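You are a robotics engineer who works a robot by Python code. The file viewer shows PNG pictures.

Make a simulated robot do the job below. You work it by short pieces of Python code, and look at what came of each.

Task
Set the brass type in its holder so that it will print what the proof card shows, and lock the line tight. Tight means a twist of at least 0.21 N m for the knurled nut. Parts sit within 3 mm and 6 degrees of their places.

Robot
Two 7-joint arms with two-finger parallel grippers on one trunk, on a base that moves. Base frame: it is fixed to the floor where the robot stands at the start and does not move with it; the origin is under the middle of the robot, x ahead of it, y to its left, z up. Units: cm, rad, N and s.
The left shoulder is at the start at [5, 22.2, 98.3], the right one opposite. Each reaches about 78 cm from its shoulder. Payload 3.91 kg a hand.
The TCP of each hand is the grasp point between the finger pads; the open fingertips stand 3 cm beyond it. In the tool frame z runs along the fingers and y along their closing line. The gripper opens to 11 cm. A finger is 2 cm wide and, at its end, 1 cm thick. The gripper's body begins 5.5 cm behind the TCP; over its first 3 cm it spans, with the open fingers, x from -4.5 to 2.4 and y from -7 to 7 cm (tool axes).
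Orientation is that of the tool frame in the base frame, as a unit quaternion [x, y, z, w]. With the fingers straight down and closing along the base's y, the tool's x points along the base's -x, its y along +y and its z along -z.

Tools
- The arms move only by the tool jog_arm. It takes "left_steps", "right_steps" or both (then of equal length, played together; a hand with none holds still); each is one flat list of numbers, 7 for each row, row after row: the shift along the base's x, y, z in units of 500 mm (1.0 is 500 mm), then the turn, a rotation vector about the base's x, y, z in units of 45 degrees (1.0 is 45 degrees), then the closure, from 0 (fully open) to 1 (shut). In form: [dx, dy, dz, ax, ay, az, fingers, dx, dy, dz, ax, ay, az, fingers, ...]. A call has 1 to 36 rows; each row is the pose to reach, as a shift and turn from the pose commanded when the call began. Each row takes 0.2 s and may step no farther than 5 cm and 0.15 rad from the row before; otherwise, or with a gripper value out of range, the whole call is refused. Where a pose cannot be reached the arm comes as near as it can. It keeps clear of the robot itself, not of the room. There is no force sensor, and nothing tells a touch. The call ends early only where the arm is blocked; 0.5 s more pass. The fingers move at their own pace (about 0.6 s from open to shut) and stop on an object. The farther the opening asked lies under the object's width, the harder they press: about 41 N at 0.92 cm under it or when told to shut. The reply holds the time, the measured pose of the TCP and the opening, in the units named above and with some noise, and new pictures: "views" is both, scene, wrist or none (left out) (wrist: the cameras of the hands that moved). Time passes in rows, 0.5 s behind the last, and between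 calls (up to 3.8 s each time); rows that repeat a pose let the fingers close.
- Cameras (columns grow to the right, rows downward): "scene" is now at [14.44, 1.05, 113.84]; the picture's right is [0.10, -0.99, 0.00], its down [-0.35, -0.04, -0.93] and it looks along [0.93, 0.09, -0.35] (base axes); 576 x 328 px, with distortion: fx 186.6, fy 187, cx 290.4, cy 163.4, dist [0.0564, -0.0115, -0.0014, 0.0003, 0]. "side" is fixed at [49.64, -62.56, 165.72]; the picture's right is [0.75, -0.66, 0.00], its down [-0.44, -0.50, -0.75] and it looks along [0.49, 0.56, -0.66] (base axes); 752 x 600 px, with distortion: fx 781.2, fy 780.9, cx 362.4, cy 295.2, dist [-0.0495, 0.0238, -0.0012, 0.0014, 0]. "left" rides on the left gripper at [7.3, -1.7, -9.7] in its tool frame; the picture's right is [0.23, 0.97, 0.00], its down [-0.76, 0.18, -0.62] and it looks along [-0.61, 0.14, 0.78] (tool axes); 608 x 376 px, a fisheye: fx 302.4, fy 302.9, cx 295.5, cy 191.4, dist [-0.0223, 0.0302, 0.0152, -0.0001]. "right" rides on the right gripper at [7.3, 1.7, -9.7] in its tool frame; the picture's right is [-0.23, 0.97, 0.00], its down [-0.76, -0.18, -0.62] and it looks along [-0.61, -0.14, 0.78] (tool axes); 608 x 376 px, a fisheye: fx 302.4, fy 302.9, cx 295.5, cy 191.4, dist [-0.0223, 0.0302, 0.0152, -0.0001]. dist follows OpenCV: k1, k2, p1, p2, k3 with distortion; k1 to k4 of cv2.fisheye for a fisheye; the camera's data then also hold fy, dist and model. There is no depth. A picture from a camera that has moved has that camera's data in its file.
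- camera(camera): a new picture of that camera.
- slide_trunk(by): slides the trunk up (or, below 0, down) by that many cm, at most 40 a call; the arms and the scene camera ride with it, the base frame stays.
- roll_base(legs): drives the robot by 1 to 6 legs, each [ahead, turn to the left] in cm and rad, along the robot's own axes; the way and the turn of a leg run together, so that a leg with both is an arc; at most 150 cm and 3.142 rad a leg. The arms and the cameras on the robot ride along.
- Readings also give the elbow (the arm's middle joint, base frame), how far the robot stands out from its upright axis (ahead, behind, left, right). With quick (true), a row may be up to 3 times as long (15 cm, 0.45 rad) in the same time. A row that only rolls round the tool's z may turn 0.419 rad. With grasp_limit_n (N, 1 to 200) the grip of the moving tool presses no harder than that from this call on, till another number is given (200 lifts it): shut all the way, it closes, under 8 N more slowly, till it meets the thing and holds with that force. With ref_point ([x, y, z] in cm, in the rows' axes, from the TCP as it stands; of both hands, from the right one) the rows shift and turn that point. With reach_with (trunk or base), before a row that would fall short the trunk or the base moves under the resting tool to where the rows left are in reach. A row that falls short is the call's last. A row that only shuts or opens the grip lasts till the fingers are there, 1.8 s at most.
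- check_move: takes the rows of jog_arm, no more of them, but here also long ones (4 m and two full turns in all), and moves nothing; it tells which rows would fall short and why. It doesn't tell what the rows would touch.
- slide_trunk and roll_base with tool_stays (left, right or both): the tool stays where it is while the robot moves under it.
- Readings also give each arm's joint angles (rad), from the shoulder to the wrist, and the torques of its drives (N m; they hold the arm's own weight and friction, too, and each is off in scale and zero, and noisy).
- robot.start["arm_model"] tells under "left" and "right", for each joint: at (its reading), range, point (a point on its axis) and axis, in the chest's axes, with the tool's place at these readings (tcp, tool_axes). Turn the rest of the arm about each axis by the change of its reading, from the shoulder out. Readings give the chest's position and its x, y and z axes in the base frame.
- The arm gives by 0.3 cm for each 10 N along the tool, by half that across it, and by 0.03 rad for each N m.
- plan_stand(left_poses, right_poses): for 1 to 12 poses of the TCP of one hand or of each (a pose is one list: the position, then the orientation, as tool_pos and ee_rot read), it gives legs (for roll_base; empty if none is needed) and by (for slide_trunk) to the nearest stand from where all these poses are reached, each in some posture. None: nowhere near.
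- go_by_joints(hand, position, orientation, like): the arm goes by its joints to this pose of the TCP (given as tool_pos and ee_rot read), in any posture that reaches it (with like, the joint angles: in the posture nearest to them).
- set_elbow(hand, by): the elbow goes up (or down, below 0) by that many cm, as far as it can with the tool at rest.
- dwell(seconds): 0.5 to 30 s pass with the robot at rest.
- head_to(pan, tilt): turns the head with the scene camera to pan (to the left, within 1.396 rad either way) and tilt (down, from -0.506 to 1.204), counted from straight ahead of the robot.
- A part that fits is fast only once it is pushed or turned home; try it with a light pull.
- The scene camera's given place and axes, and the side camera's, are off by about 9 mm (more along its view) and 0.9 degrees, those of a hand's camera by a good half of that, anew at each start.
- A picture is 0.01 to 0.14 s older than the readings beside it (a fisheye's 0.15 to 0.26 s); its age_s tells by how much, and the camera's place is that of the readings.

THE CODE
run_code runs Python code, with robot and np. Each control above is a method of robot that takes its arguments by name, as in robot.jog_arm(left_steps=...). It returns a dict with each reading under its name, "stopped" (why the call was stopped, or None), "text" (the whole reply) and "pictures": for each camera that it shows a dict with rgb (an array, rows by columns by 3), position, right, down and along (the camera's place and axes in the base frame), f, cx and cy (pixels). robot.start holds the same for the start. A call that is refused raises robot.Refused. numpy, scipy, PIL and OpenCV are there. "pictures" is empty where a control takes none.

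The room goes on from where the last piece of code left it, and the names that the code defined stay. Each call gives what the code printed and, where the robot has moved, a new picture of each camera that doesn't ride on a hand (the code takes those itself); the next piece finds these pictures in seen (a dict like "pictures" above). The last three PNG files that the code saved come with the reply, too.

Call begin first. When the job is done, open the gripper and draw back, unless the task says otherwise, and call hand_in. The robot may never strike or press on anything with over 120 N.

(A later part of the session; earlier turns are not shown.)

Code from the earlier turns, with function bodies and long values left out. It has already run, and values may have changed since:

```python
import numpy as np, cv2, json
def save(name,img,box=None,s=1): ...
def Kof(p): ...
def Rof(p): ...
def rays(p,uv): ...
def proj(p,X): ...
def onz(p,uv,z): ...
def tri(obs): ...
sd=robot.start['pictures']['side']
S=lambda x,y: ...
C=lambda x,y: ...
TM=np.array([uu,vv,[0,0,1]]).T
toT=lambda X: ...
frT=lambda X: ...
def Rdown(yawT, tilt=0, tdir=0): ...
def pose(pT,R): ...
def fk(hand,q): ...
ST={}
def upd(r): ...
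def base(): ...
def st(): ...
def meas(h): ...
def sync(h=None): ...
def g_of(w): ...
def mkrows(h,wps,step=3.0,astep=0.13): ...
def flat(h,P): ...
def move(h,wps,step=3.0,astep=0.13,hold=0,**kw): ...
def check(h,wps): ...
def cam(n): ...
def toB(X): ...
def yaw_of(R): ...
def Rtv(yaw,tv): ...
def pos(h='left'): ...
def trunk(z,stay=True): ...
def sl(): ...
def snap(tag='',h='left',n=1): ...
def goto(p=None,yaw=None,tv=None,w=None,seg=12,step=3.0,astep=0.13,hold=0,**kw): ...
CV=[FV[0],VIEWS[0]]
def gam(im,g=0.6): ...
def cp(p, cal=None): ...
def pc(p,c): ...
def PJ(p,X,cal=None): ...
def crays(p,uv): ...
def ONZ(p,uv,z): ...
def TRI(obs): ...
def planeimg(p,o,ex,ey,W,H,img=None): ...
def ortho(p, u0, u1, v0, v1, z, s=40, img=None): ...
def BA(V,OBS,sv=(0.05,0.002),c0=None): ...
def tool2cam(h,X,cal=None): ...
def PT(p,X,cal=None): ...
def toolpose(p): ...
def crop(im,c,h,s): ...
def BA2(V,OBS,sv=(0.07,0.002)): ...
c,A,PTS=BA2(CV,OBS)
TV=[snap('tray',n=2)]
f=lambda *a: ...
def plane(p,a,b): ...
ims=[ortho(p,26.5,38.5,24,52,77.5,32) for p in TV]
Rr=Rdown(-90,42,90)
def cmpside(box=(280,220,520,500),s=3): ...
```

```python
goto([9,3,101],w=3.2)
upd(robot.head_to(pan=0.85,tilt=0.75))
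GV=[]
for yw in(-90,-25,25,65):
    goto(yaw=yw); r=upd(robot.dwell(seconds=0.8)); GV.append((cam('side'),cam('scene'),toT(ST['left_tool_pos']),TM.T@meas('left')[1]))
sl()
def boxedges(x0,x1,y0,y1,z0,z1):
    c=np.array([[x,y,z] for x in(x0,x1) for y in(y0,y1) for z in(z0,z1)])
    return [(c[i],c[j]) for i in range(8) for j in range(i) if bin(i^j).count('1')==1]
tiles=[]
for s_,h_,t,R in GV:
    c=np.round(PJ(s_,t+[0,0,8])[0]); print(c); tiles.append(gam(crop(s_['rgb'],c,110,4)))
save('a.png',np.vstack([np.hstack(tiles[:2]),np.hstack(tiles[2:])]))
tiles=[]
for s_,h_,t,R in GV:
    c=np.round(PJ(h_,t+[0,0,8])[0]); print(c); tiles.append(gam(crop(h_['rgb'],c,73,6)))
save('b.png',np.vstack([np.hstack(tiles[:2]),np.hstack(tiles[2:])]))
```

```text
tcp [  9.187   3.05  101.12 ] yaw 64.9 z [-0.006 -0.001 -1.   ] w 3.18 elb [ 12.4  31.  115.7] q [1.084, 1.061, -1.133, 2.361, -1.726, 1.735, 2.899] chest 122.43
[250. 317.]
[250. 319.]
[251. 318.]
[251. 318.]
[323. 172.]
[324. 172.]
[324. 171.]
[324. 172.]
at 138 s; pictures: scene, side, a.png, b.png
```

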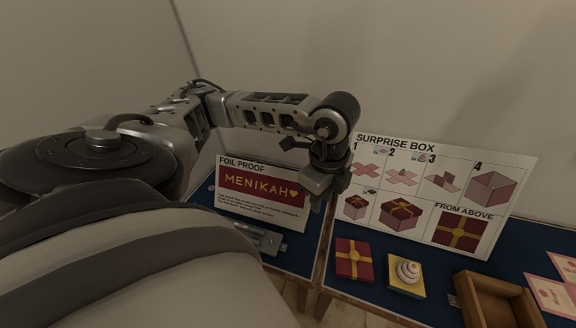

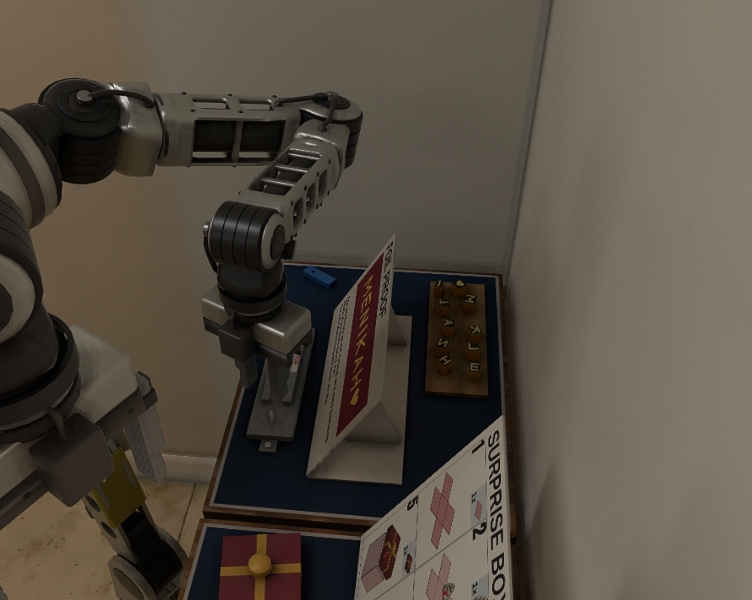

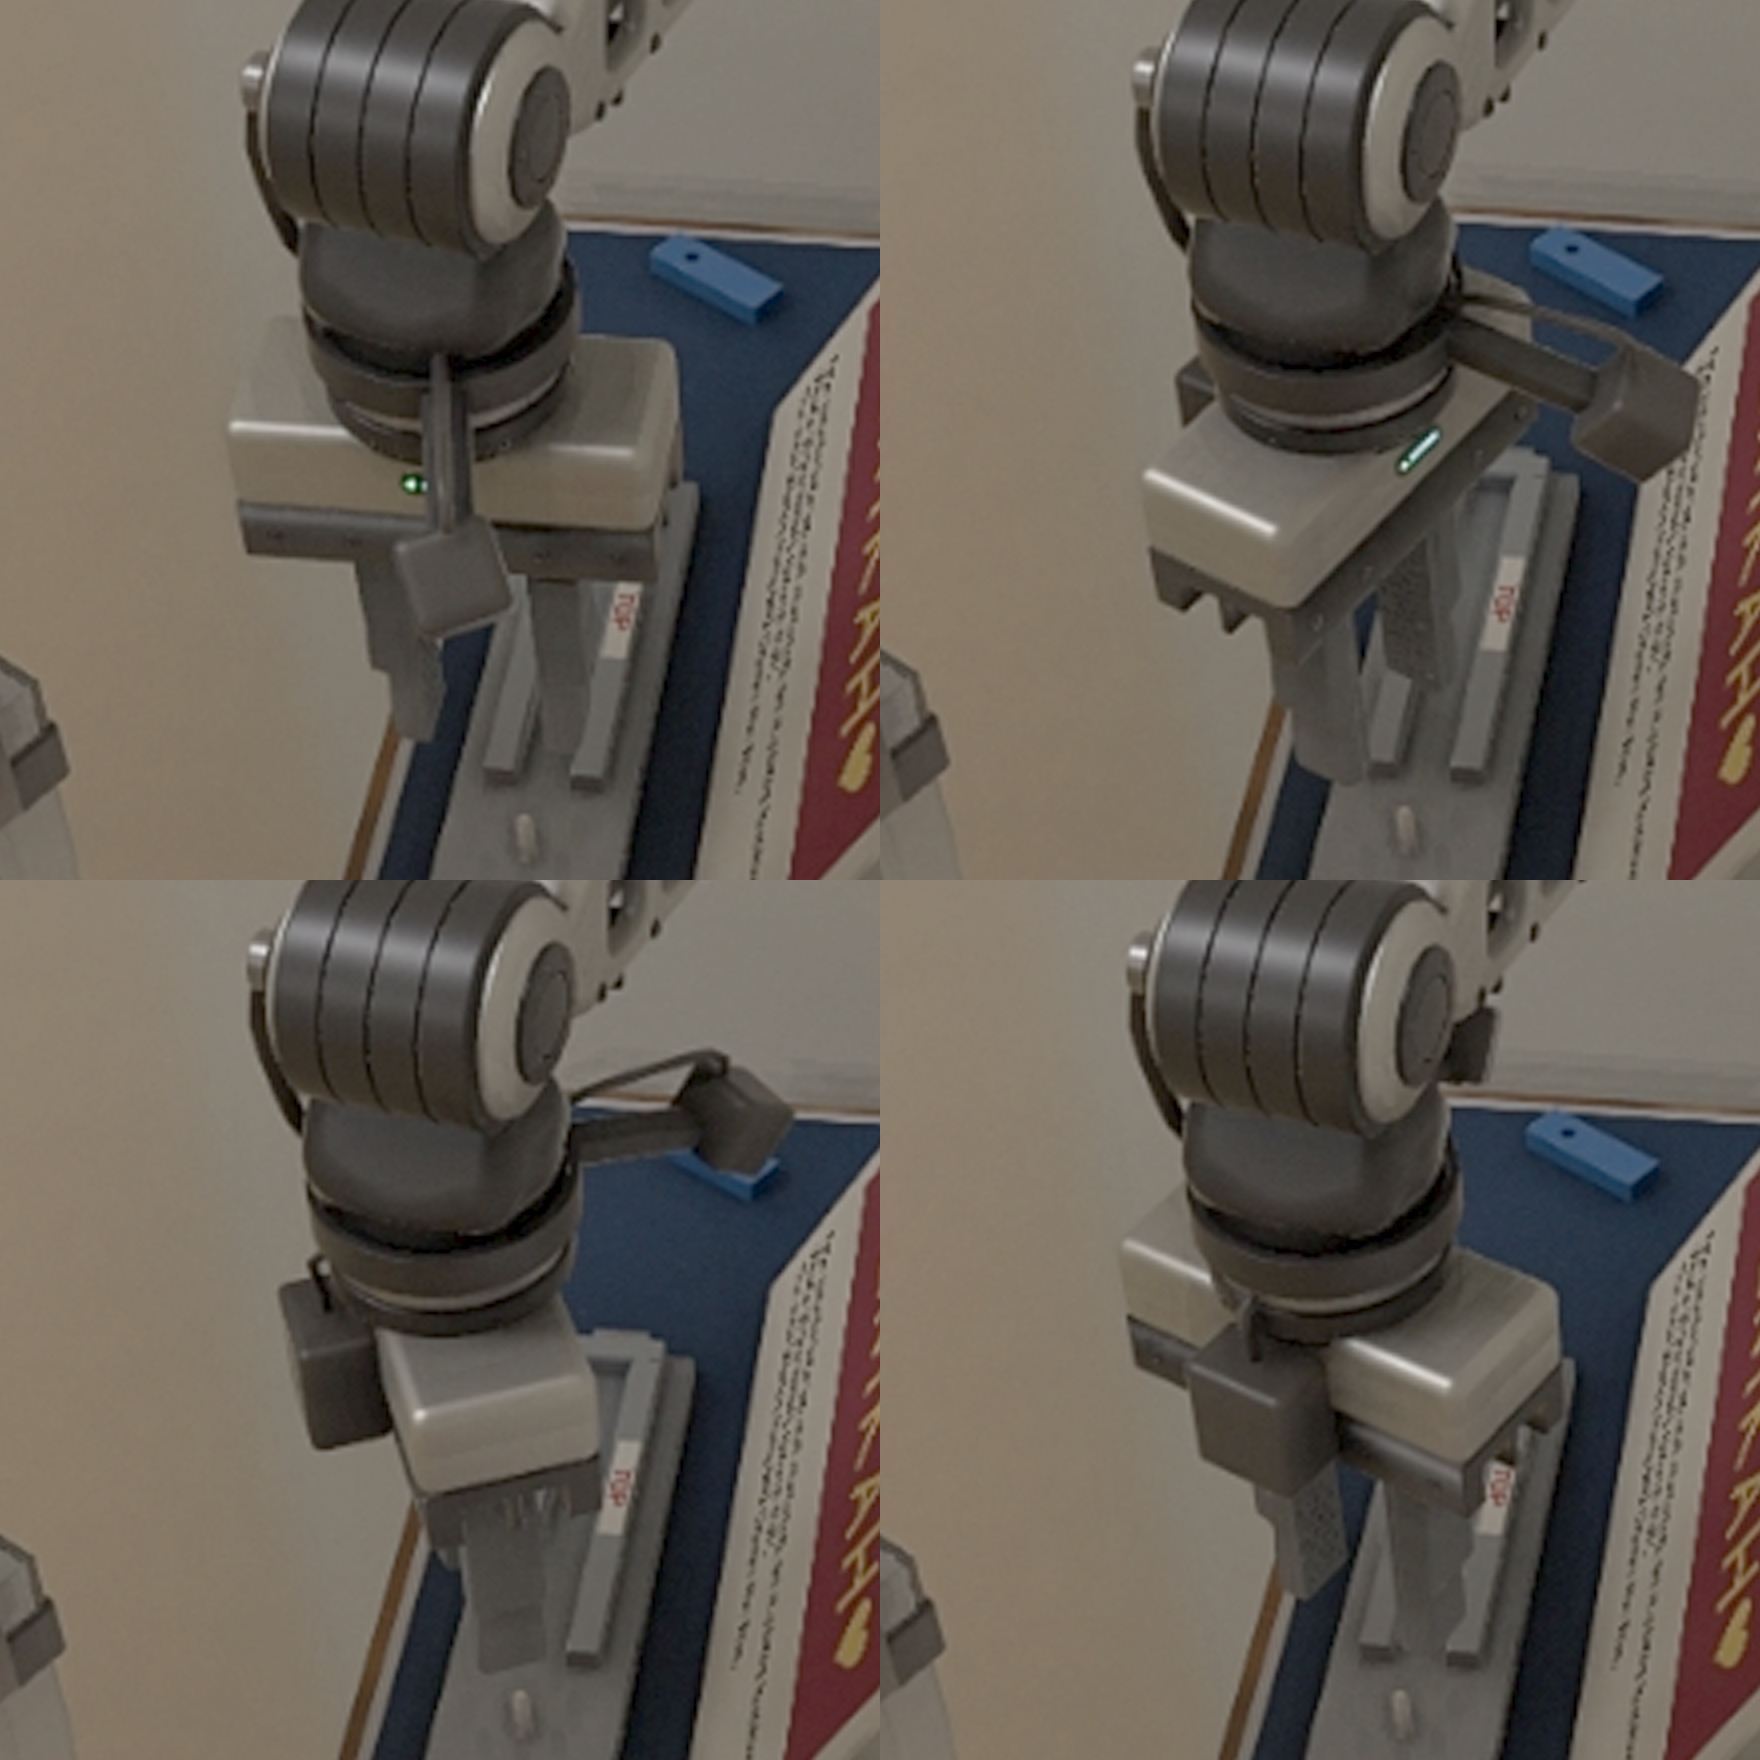

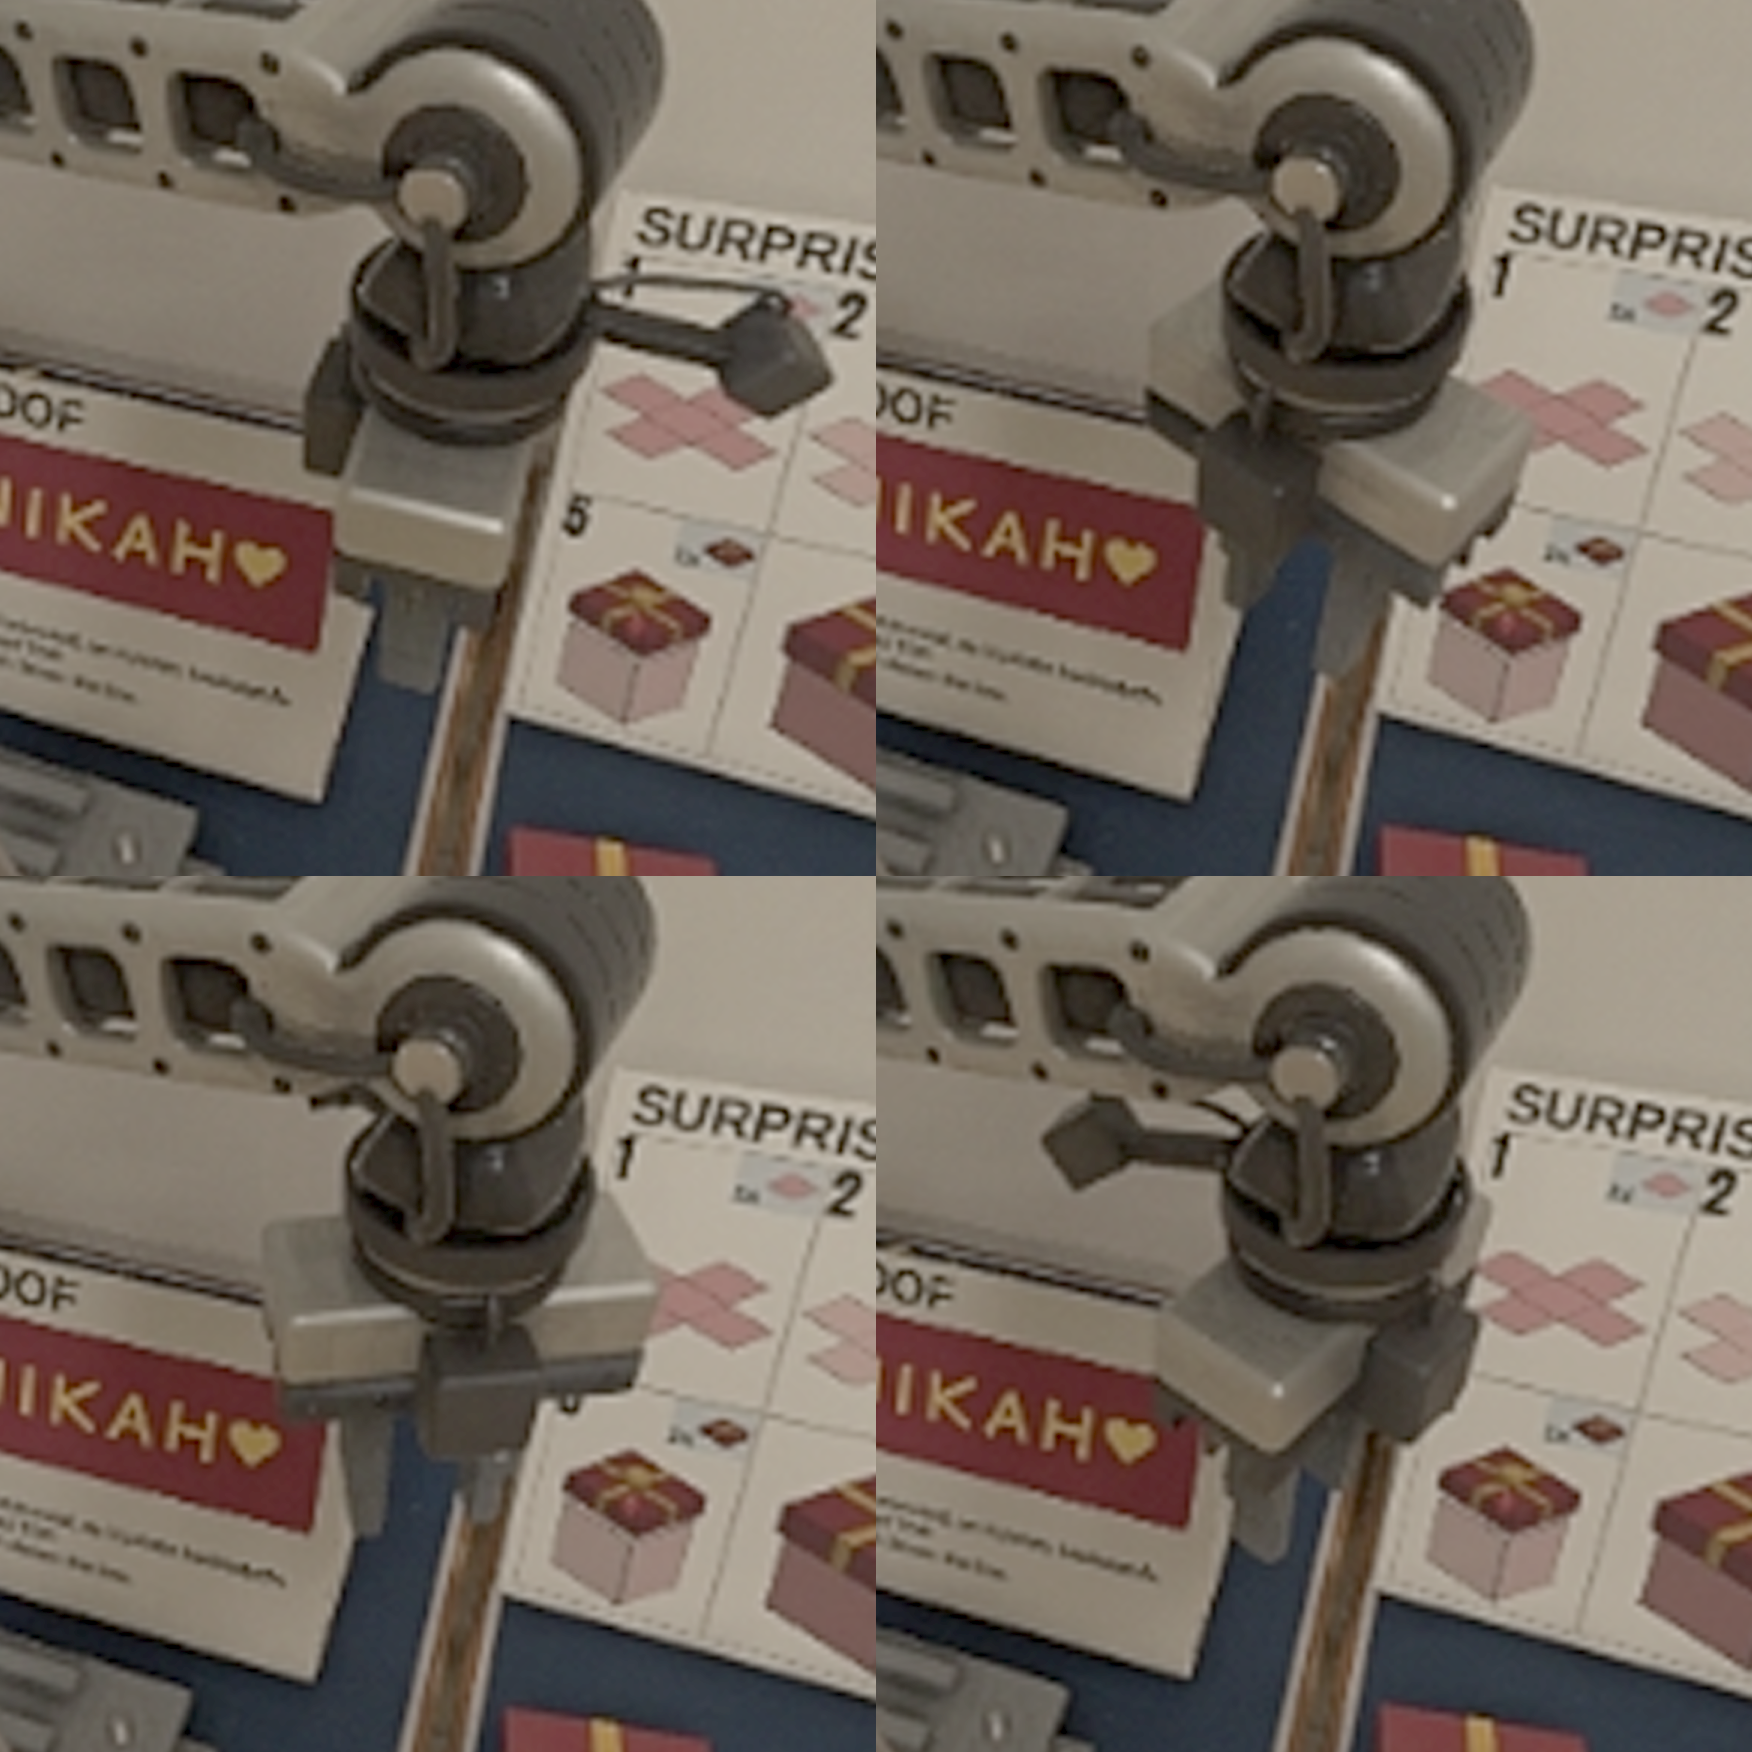

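```python
from scipy.ndimage import map_coordinates, gaussian_filter
def rect(u,v,h,W,H,z):
    a=np.radians(h); d=np.array([np.cos(a),np.sin(a)]); l=np.array([-d[1],d[0]])
    return np.array([[*(np.array([u,v])+d*sh*H/2+l*sw*W/2),z] for sh,sw in[(1,1),(1,-1),(-1,-1),(-1,1)]])
TY={'heart':[32.55,47.85,42,2.0],'I':[29.05,47.6,78,1.0],'M':[34.4,44.0,-10,2.2],'T':[30.0,42.7,180,1.7],'A':[30.8,37.8,-1,1.8],'K':[35.2,36.5,108,1.8],'L':[34.9,32.6,2,1.7],'E':[35.1,28.2,-91,1.7],'N':[30.0,32.9,72,1.8],'H':[30.5,29.1,42,1.8]}
def draw(im,pts,col=(255,0,0),closed=True):
    cv2.polylines(im,[np.round(np.array(pts)*16).astype(np.int32)],closed,col,1,cv2.LINE_AA,4)
def tile(p,u,v,z,half=2.0,s=70,rects=()):
    im=gam(ortho(p,u-half,u+half,v-half,v+half,z,s)).copy()
    for r in rects: draw(im,np.c_[(v+half-r[:,1])*s,(u+half-r[:,0])*s])
    return im
best={'heart':3,'I':3,'M':3,'T':3,'A':2,'K':2,'L':4,'E':5,'N':4,'H':4}
ts=[tile(TV[best[k]],t[0],t[1],77.6,2.2,80,[rect(t[0],t[1],t[2],t[3],2,0)]) for k,t in TY.items()]
save('a.png',np.vstack([np.hstack(ts[:5]),np.hstack(ts[5:])]))
save('b.png',gam(TV[4]['rgb']),(150,0,400,260),6)
```

```text
Traceback (most recent call last):
  File "code27", line 15, in <module>
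    save('a.png',np.vstack([np.hstack(ts[:5]),np.hstack(ts[5:])]))
                            ~~~~~~~~~^^^^^^^^
ValueError: all the input array dimensions except for the concatenation axis must match exactly, but along dimension 0, the array at index 0 has size 352 and the array at index 1 has size 351
at 138 s; pictures: none, as the robot has not moved
```

```python
def ortho(p,u0,u1,v0,v1,z,s=40,img=None):
    return planeimg(p,[u1,v1,z],[0,-1/s,0],[-1/s,0,0],int(round((v1-v0)*s)),int(round((u1-u0)*s)),img)
ts=[tile(TV[best[k]],t[0],t[1],77.6,2.2,80,[rect(t[0],t[1],t[2],t[3],2,0)]) for k,t in TY.items()]
save('a.png',np.vstack([np.hstack(ts[:5]),np.hstack(ts[5:])]))
save('b.png',gam(TV[4]['rgb']),(150,0,400,260),6)
```

```text
at 138 s; pictures: a.png, b.png
```

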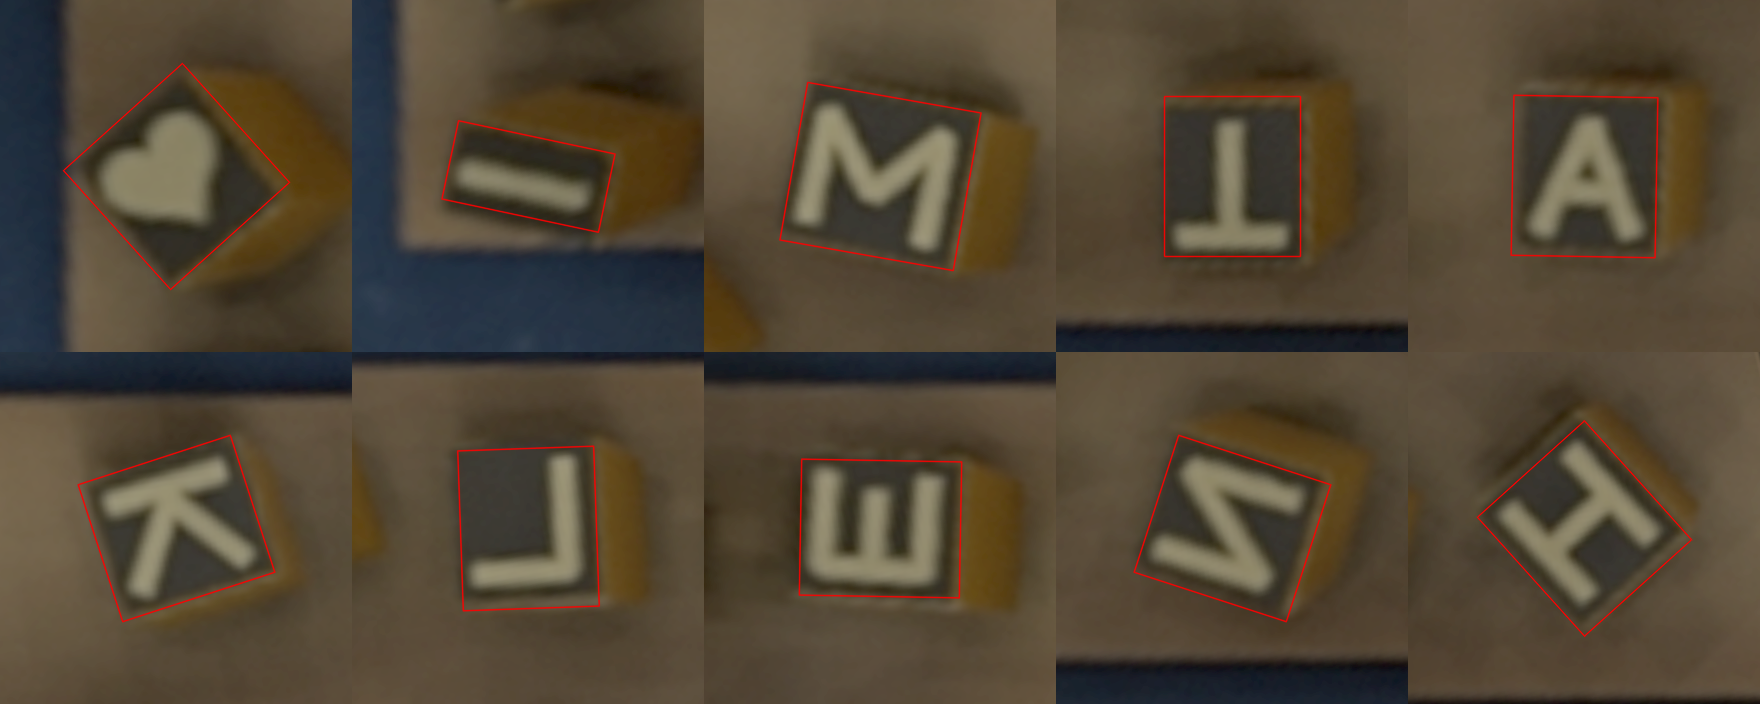

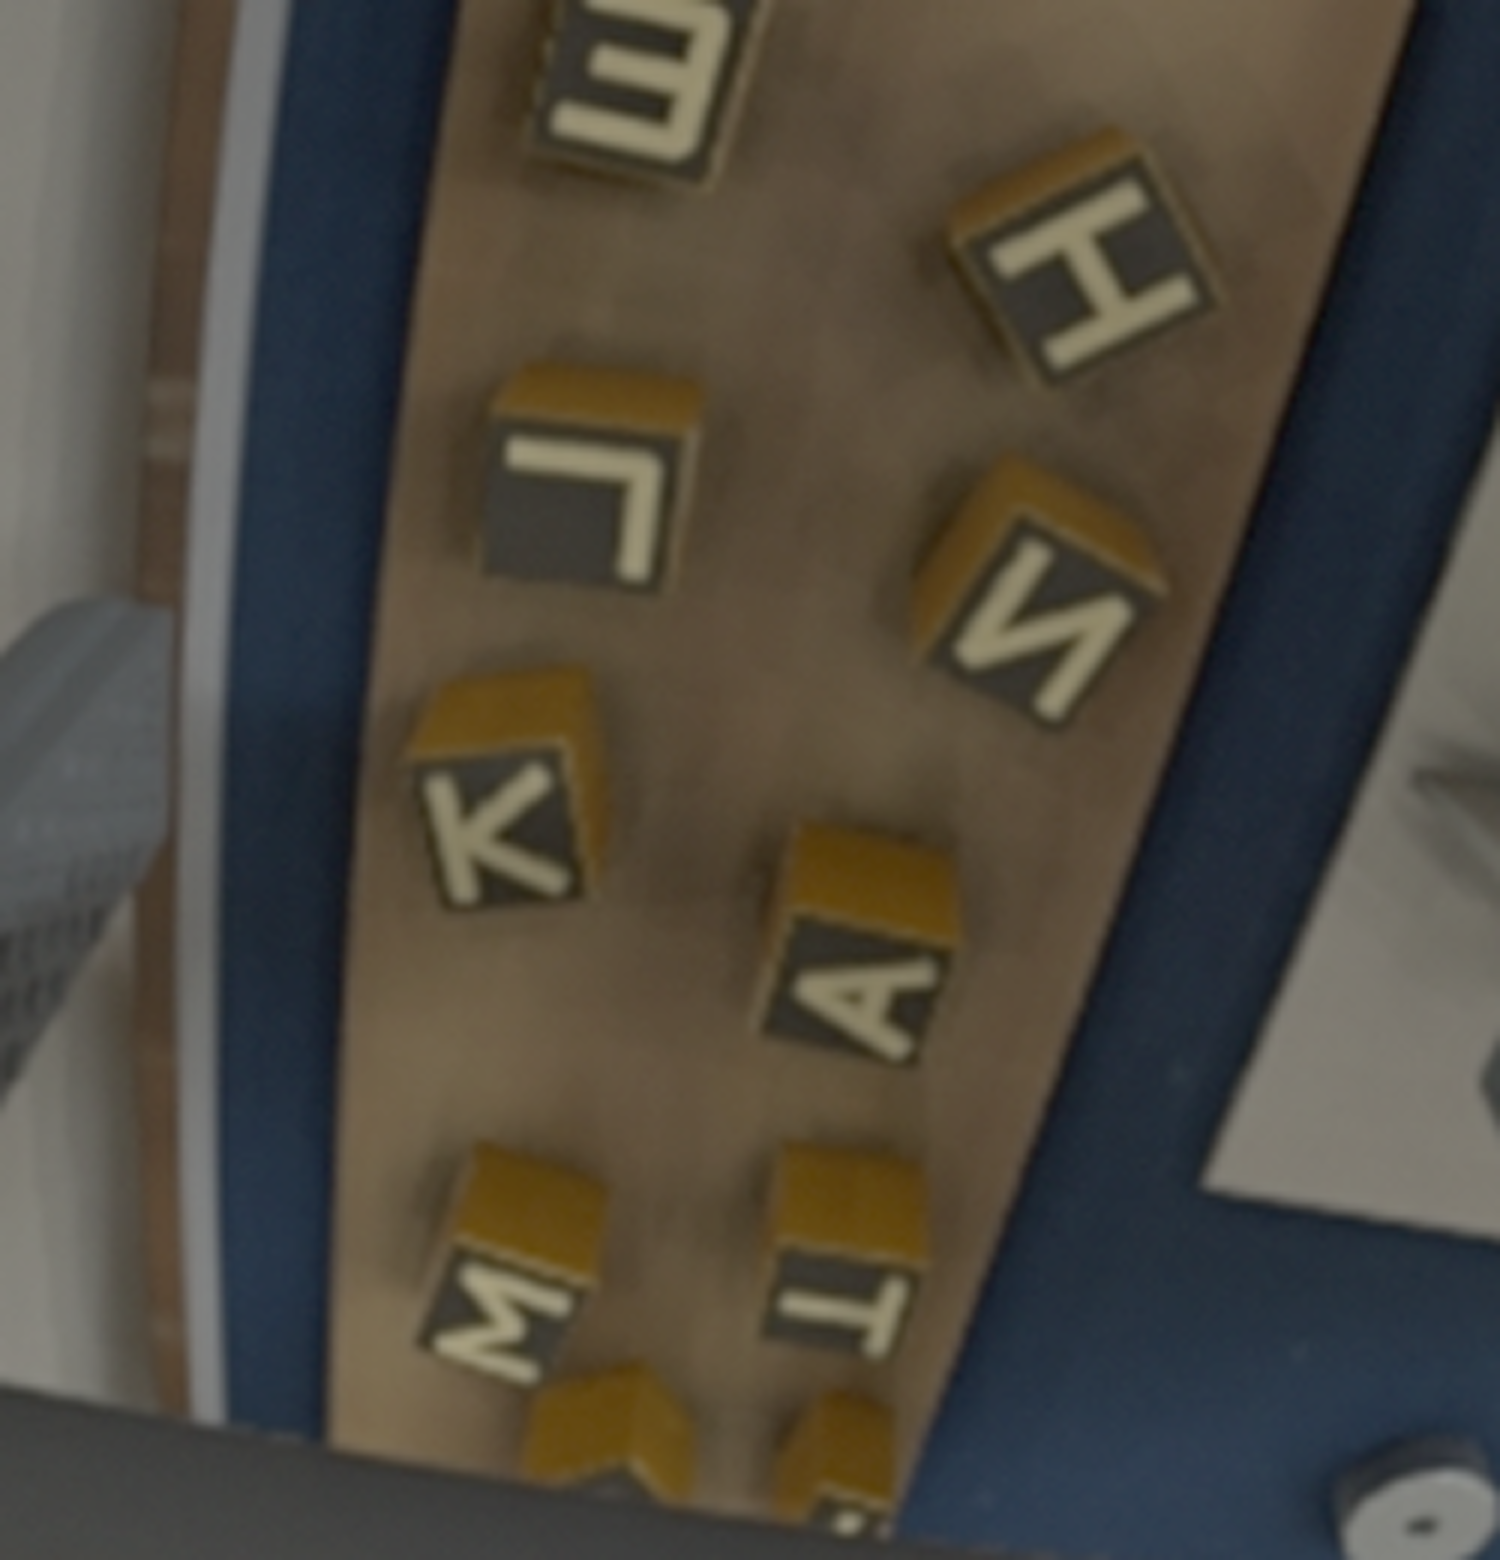

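```python
def glyph(p,u,v,z,half=1.35,s=40):
    im=ortho(p,u-half,u+half,v-half,v+half,z,s).astype(float); b=im[...,2]
    lo=np.percentile(b,30); hi=np.percentile(b,99); m=np.clip((b-(lo+0.55*(hi-lo)))/(0.15*(hi-lo)),0,1)
    ii,jj=np.mgrid[:m.shape[0],:m.shape[1]]; X=[u+half-(ii*m).sum()/m.sum()/s,v+half-(jj*m).sum()/m.sum()/s,z]
    return PJ(p,X)[0],X
for k,vs in [('A',[0,1,2,3,4,5]),('K',[0,1,2,4,5]),('M',[0,1,2,3,4]),('T',[0,1,2,3,4]),('N',[0,1,2,4,5]),('heart',[1,2,3])]:
    o=[(TV[i],glyph(TV[i],*TY[k][:2],77.6)[0]) for i in vs]; print(k,TRI(o))
f6=lambda x,y:(150+(x+.5)/6-.5,(y+.5)/6-.5)
p=TV[4]
for nm,tp,bt in [('A',(958,945),(957,848)),('A',(790,912),(803,820)),('L',(700,425),(703,382)),('M',(596,1283),(608,1187))]:
    X=ONZ(p,[f6(*tp)],77.6)[0]; zs=np.arange(74.5,77,0.02); e=np.linalg.norm(PJ(p,[[X[0],X[1],z] for z in zs])-f6(*bt),axis=1); print(nm,X,zs[e.argmin()],e.min())
def gpts():
    P=[[x,y,z] for x in(-2.4,2.4) for y in(-6,6) for z in(-5.5,-11)]+[[-4.5,y,z] for y in(-1.8,1.8) for z in(-6,-11)]
    rng=np.random.default_rng(0); d=rng.normal(size=(200,3)); d/=np.linalg.norm(d,axis=1)[:,None]
    P+=list(np.array([8.3,-1.9,-10.9])+2.3*d); P+=[[5.4*np.cos(a),5.4*np.sin(a),-19] for a in np.arange(0,6.3,.3)]
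    return np.array(P)
GP=gpts()
def clear(pT,yaw,tv=(0,0)):
    X=GP@(TM.T@Rtv(yaw,np.array(tv,float))).T+pT; m=(X[:,1]<41.8)&(X[:,2]<94.5)
    return dict(back=round(41.2-X[:,0].max(),1),left=round(55.3-X[:,1].max(),1),card=round(X[m,0].min()-22.2,1) if m.any() else 9)
def pdist(A,B):
    def sd(P,Q):
        d=1e9
        for p in P:
            for a,b in zip(Q,np.roll(Q,1,0)):
                t=np.clip((p-a)@(b-a)/((b-a)@(b-a)),0,1); dd=np.linalg.norm(p-a-t*(b-a))
                if cv2.pointPolygonTest(Q.astype(np.float32),(float(p[0]),float(p[1])),False)>0: dd=-dd
                d=min(d,dd)
        return d
    return min(sd(A,B),sd(B,A))
def fclear(k,yaw,w,others):
    u,v=TY[k][:2]; a=np.radians(yaw); y=np.array([np.sin(a),-np.cos(a)]); out=[]
    for sg in(-1,1):
        c=np.array([u,v])+sg*y*(w/2+0.55); F=rect(c[0],c[1],yaw,1.1,2.0,0)[:,:2]
        out.append(min((round(pdist(F,rect(*TY[o][:4],2,0)[:,:2]),2),o) for o in others if o!=k))
    return min(out)
order=['heart','H','A','K','I','N','E','M']; left=list(TY)
for k in order:
    for d in(-90,90,0,180):
        yw=(TY[k][2]+d+180)%360-180; w=(2 if abs(d)==90 else TY[k][3])+0.8
        print(k,d,yw,{a:float(b) for a,b in clear([*TY[k][:2],79.5],yw).items()},fclear(k,yw,w,left))
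    left.remove(k)
```

```text
A (array([30.8  , 37.672, 77.92 ]), [0.105, 0.036, 0.033, 0.1, 0.099, 0.063])
K (array([35.312, 36.361, 78.034]), [0.101, 0.023, 0.056, 0.085, 0.058])
M (array([34.488, 43.941, 77.66 ]), [0.09, 0.061, 0.009, 0.078, 0.111])
T (array([29.784, 42.605, 77.744]), [0.098, 0.06, 0.052, 0.116, 0.114])
N (array([30.059, 32.786, 77.983]), [0.105, 0.027, 0.048, 0.083, 0.062])
heart (array([32.641, 48.027, 77.443]), [0.088, 0.014, 0.077])
A [29.948 36.926 77.6  ] 75.31999999999984 1.1955768784972722
A [31.911 36.92  77.6  ] 75.37999999999982 1.1697155754630708
L [33.942 31.547 77.6  ] 75.95999999999971 1.6560871205074843
M [33.311 43.069 77.6  ] 75.61999999999978 0.58959127000236
heart -90 -48 {'back': -0.6, 'left': 1.7, 'card': 15.4} (np.float64(0.59), 'I')
heart 90 132 {'back': 2.6, 'left': 0.3, 'card': 9.0} (np.float64(0.59), 'I')
heart 0 42 {'back': 1.5, 'left': -1.8, 'card': 12.6} (np.float64(0.13), 'M')
heart 180 -138 {'back': 2.9, 'left': 1.4, 'card': 3.2} (np.float64(0.13), 'M')
H -90 -48 {'back': 1.5, 'left': 20.4, 'card': 2.2} (np.float64(0.88), 'N')
H 90 132 {'back': 4.6, 'left': 19.0, 'card': -0.9} (np.float64(0.88), 'N')
H 0 42 {'back': 3.5, 'left': 17.0, 'card': 2.5} (np.float64(0.39), 'N')
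H 180 -138 {'back': 4.9, 'left': 20.1, 'card': 1.1} (np.float64(0.39), 'N')
A -90 -91 {'back': 4.4, 'left': 12.1, 'card': 2.6} (np.float64(0.75), 'K')
A 90 89 {'back': 4.4, 'left': 6.9, 'card': 2.6} (np.float64(0.75), 'K')
A 0 -1 {'back': -0.2, 'left': 11.5, 'card': 4.1} (np.float64(1.32), 'N')
A 180 179 {'back': 5.0, 'left': 11.5, 'card': -2.0} (np.float64(1.32), 'N')
K -90 18 {'back': -3.6, 'left': 12.2, 'card': 8.2} (np.float64(0.36), 'L')
K 90 -162 {'back': 0.7, 'left': 12.4, 'card': 3.4} (np.float64(0.36), 'L')
K 0 108 {'back': -0.4, 'left': 9.2, 'card': 6.6} (np.float64(1.52), 'L')
K 180 -72 {'back': -0.6, 'left': 13.5, 'card': 6.6} (np.float64(1.52), 'L')
I -90 -12 {'back': 1.4, 'left': 1.3, 'card': 8.0} (np.float64(1.4), 'T')
I 90 168 {'back': 6.8, 'left': 1.3, 'card': 8.0} (np.float64(1.4), 'T')
I 0 78 {'back': 5.8, 'left': -3.0, 'card': 9.0} (np.float64(2.66), 'T')
I 180 -102 {'back': 5.8, 'left': 2.3, 'card': 4.7} (np.float64(2.66), 'T')
N -90 -18 {'back': 0.5, 'left': 16.0, 'card': 3.0} (np.float64(2.52), 'L')
N 90 162 {'back': 5.8, 'left': 16.0, 'card': -2.9} (np.float64(2.52), 'L')
N 0 72 {'back': 4.8, 'left': 11.7, 'card': 1.4} (np.float64(1.29), 'L')
N 180 -108 {'back': 4.8, 'left': 17.0, 'card': 1.4} (np.float64(1.29), 'L')
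E -90 179 {'back': 0.7, 'left': 21.1, 'card': 2.3} (np.float64(1.01), 'L')
E 90 -1 {'back': -4.5, 'left': 21.1, 'card': 8.4} (np.float64(1.01), 'L')
E 0 -91 {'back': 0.1, 'left': 21.7, 'card': 6.9} (np.float64(2.49), 'L')
E 180 89 {'back': 0.1, 'left': 16.5, 'card': 6.9} (np.float64(2.49), 'L')
M -90 -100 {'back': 0.5, 'left': 5.9, 'card': 10.3} (np.float64(0.76), 'T')
M 90 80 {'back': 0.5, 'left': 0.6, 'card': 9.6} (np.float64(0.76), 'T')
M 0 -10 {'back': -3.9, 'left': 5.0, 'card': 8.8} (np.float64(1.98), 'T')
M 180 170 {'back': 1.4, 'left': 5.0, 'card': 2.3} (np.float64(1.98), 'T')
at 138 s; pictures: none, as the robot has not moved
```

```python
for p,a in zip(CV,A): p['adj']=a.copy()
ZR=77.07
def edgepos(prof,x,x0,sgn,win=0.3):
    g=np.gradient(gaussian_filter(prof,1.0),x)*sgn; m=np.abs(x-x0)<win; i=np.where(m)[0][np.argmax(g[m])]
    lo,hi=max(i-8,0),min(i+9,len(g)); w=np.clip(g[lo:hi]-0.5*g[i],0,None); return float((w*x[lo:hi]).sum()/w.sum()),float(g[i])
import matplotlib; matplotlib.use('Agg'); import matplotlib.pyplot as plt
fig,ax=plt.subplots(2,1,figsize=(14,10))
for i in [0,1,2,4,8,10]:
    for j,(v0,v1) in enumerate([(20,24),(31,33.5)]):
        im=ortho(CV[i],2,9.5,v0,v1,ZR,100).astype(float).mean(2); x=9.5-np.arange(im.shape[0])/100; pr=im.mean(1)
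        ax[j].plot(x,pr,label=str(i))
        if pr.min()>5: print(i,j,[round(edgepos(pr,x,a,s)[0],3) for a,s in[(3.48,1),(4.68,-1),(6.76,1),(7.95,-1)]])
ax[0].legend(); ax[0].grid(); ax[1].grid(); plt.tight_layout(); plt.savefig('a.png'); plt.close()
save('b.png',np.vstack([gam(ortho(CV[i],1.5,10,10,22,76.25,70)) for i in(2,4)]+[gam(ortho(CV[8],1.5,10,10,22,76.25,70))]))
```

```text
Traceback (most recent call last):
  File "code30", line 7, in <module>
    import matplotlib; matplotlib.use('Agg'); import matplotlib.pyplot as plt
    ^^^^^^^^^^^^^^^^^
ModuleNotFoundError: No module named 'matplotlib'
at 138 s; pictures: none, as the robot has not moved
```

```python
for i in [0,1,2,4,8,10]:
    for j,(v0,v1) in enumerate([(20,24),(31,33.5)]):
        im=ortho(CV[i],2,9.5,v0,v1,ZR,100).astype(float).mean(2); x=9.5-np.arange(im.shape[0])/100; pr=im.mean(1)
        if pr.min()>5: print(i,j,cp(CV[i])[1],[round(edgepos(pr,x,a,s)[0],3) for a,s in[(3.48,1),(4.68,-1),(6.76,1),(7.95,-1)]])
save('b.png',np.vstack([np.hstack([gam(ortho(CV[i],1.5,10,10,22,76.25,70)) for i in ii]) for ii in[(2,4),(8,10),(0,7)]]))
save('a.png',np.vstack([gam(ortho(CV[i],2,9.5,17,37,ZR,80)) for i in(0,8)]))
```

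```text
0 1 [ 7.647 13.426 99.286] [3.442, 4.533, 6.703, 7.904]
1 1 [ 9.638 15.461 99.271] [3.477, 4.576, 6.778, 7.961]
2 1 [ 8.621  9.331 95.096] [3.393, 4.472, 6.839, 8.245]
4 1 [ 1.549 20.244 96.174] [3.419, 4.589, 6.784, 7.916]
8 0 [13.486 25.496 97.308] [3.504, 4.593, 6.817, 7.97]
8 1 [13.486 25.496 97.308] [3.456, 4.542, 6.798, 7.914]
at 138 s; pictures: b.png, a.png
```

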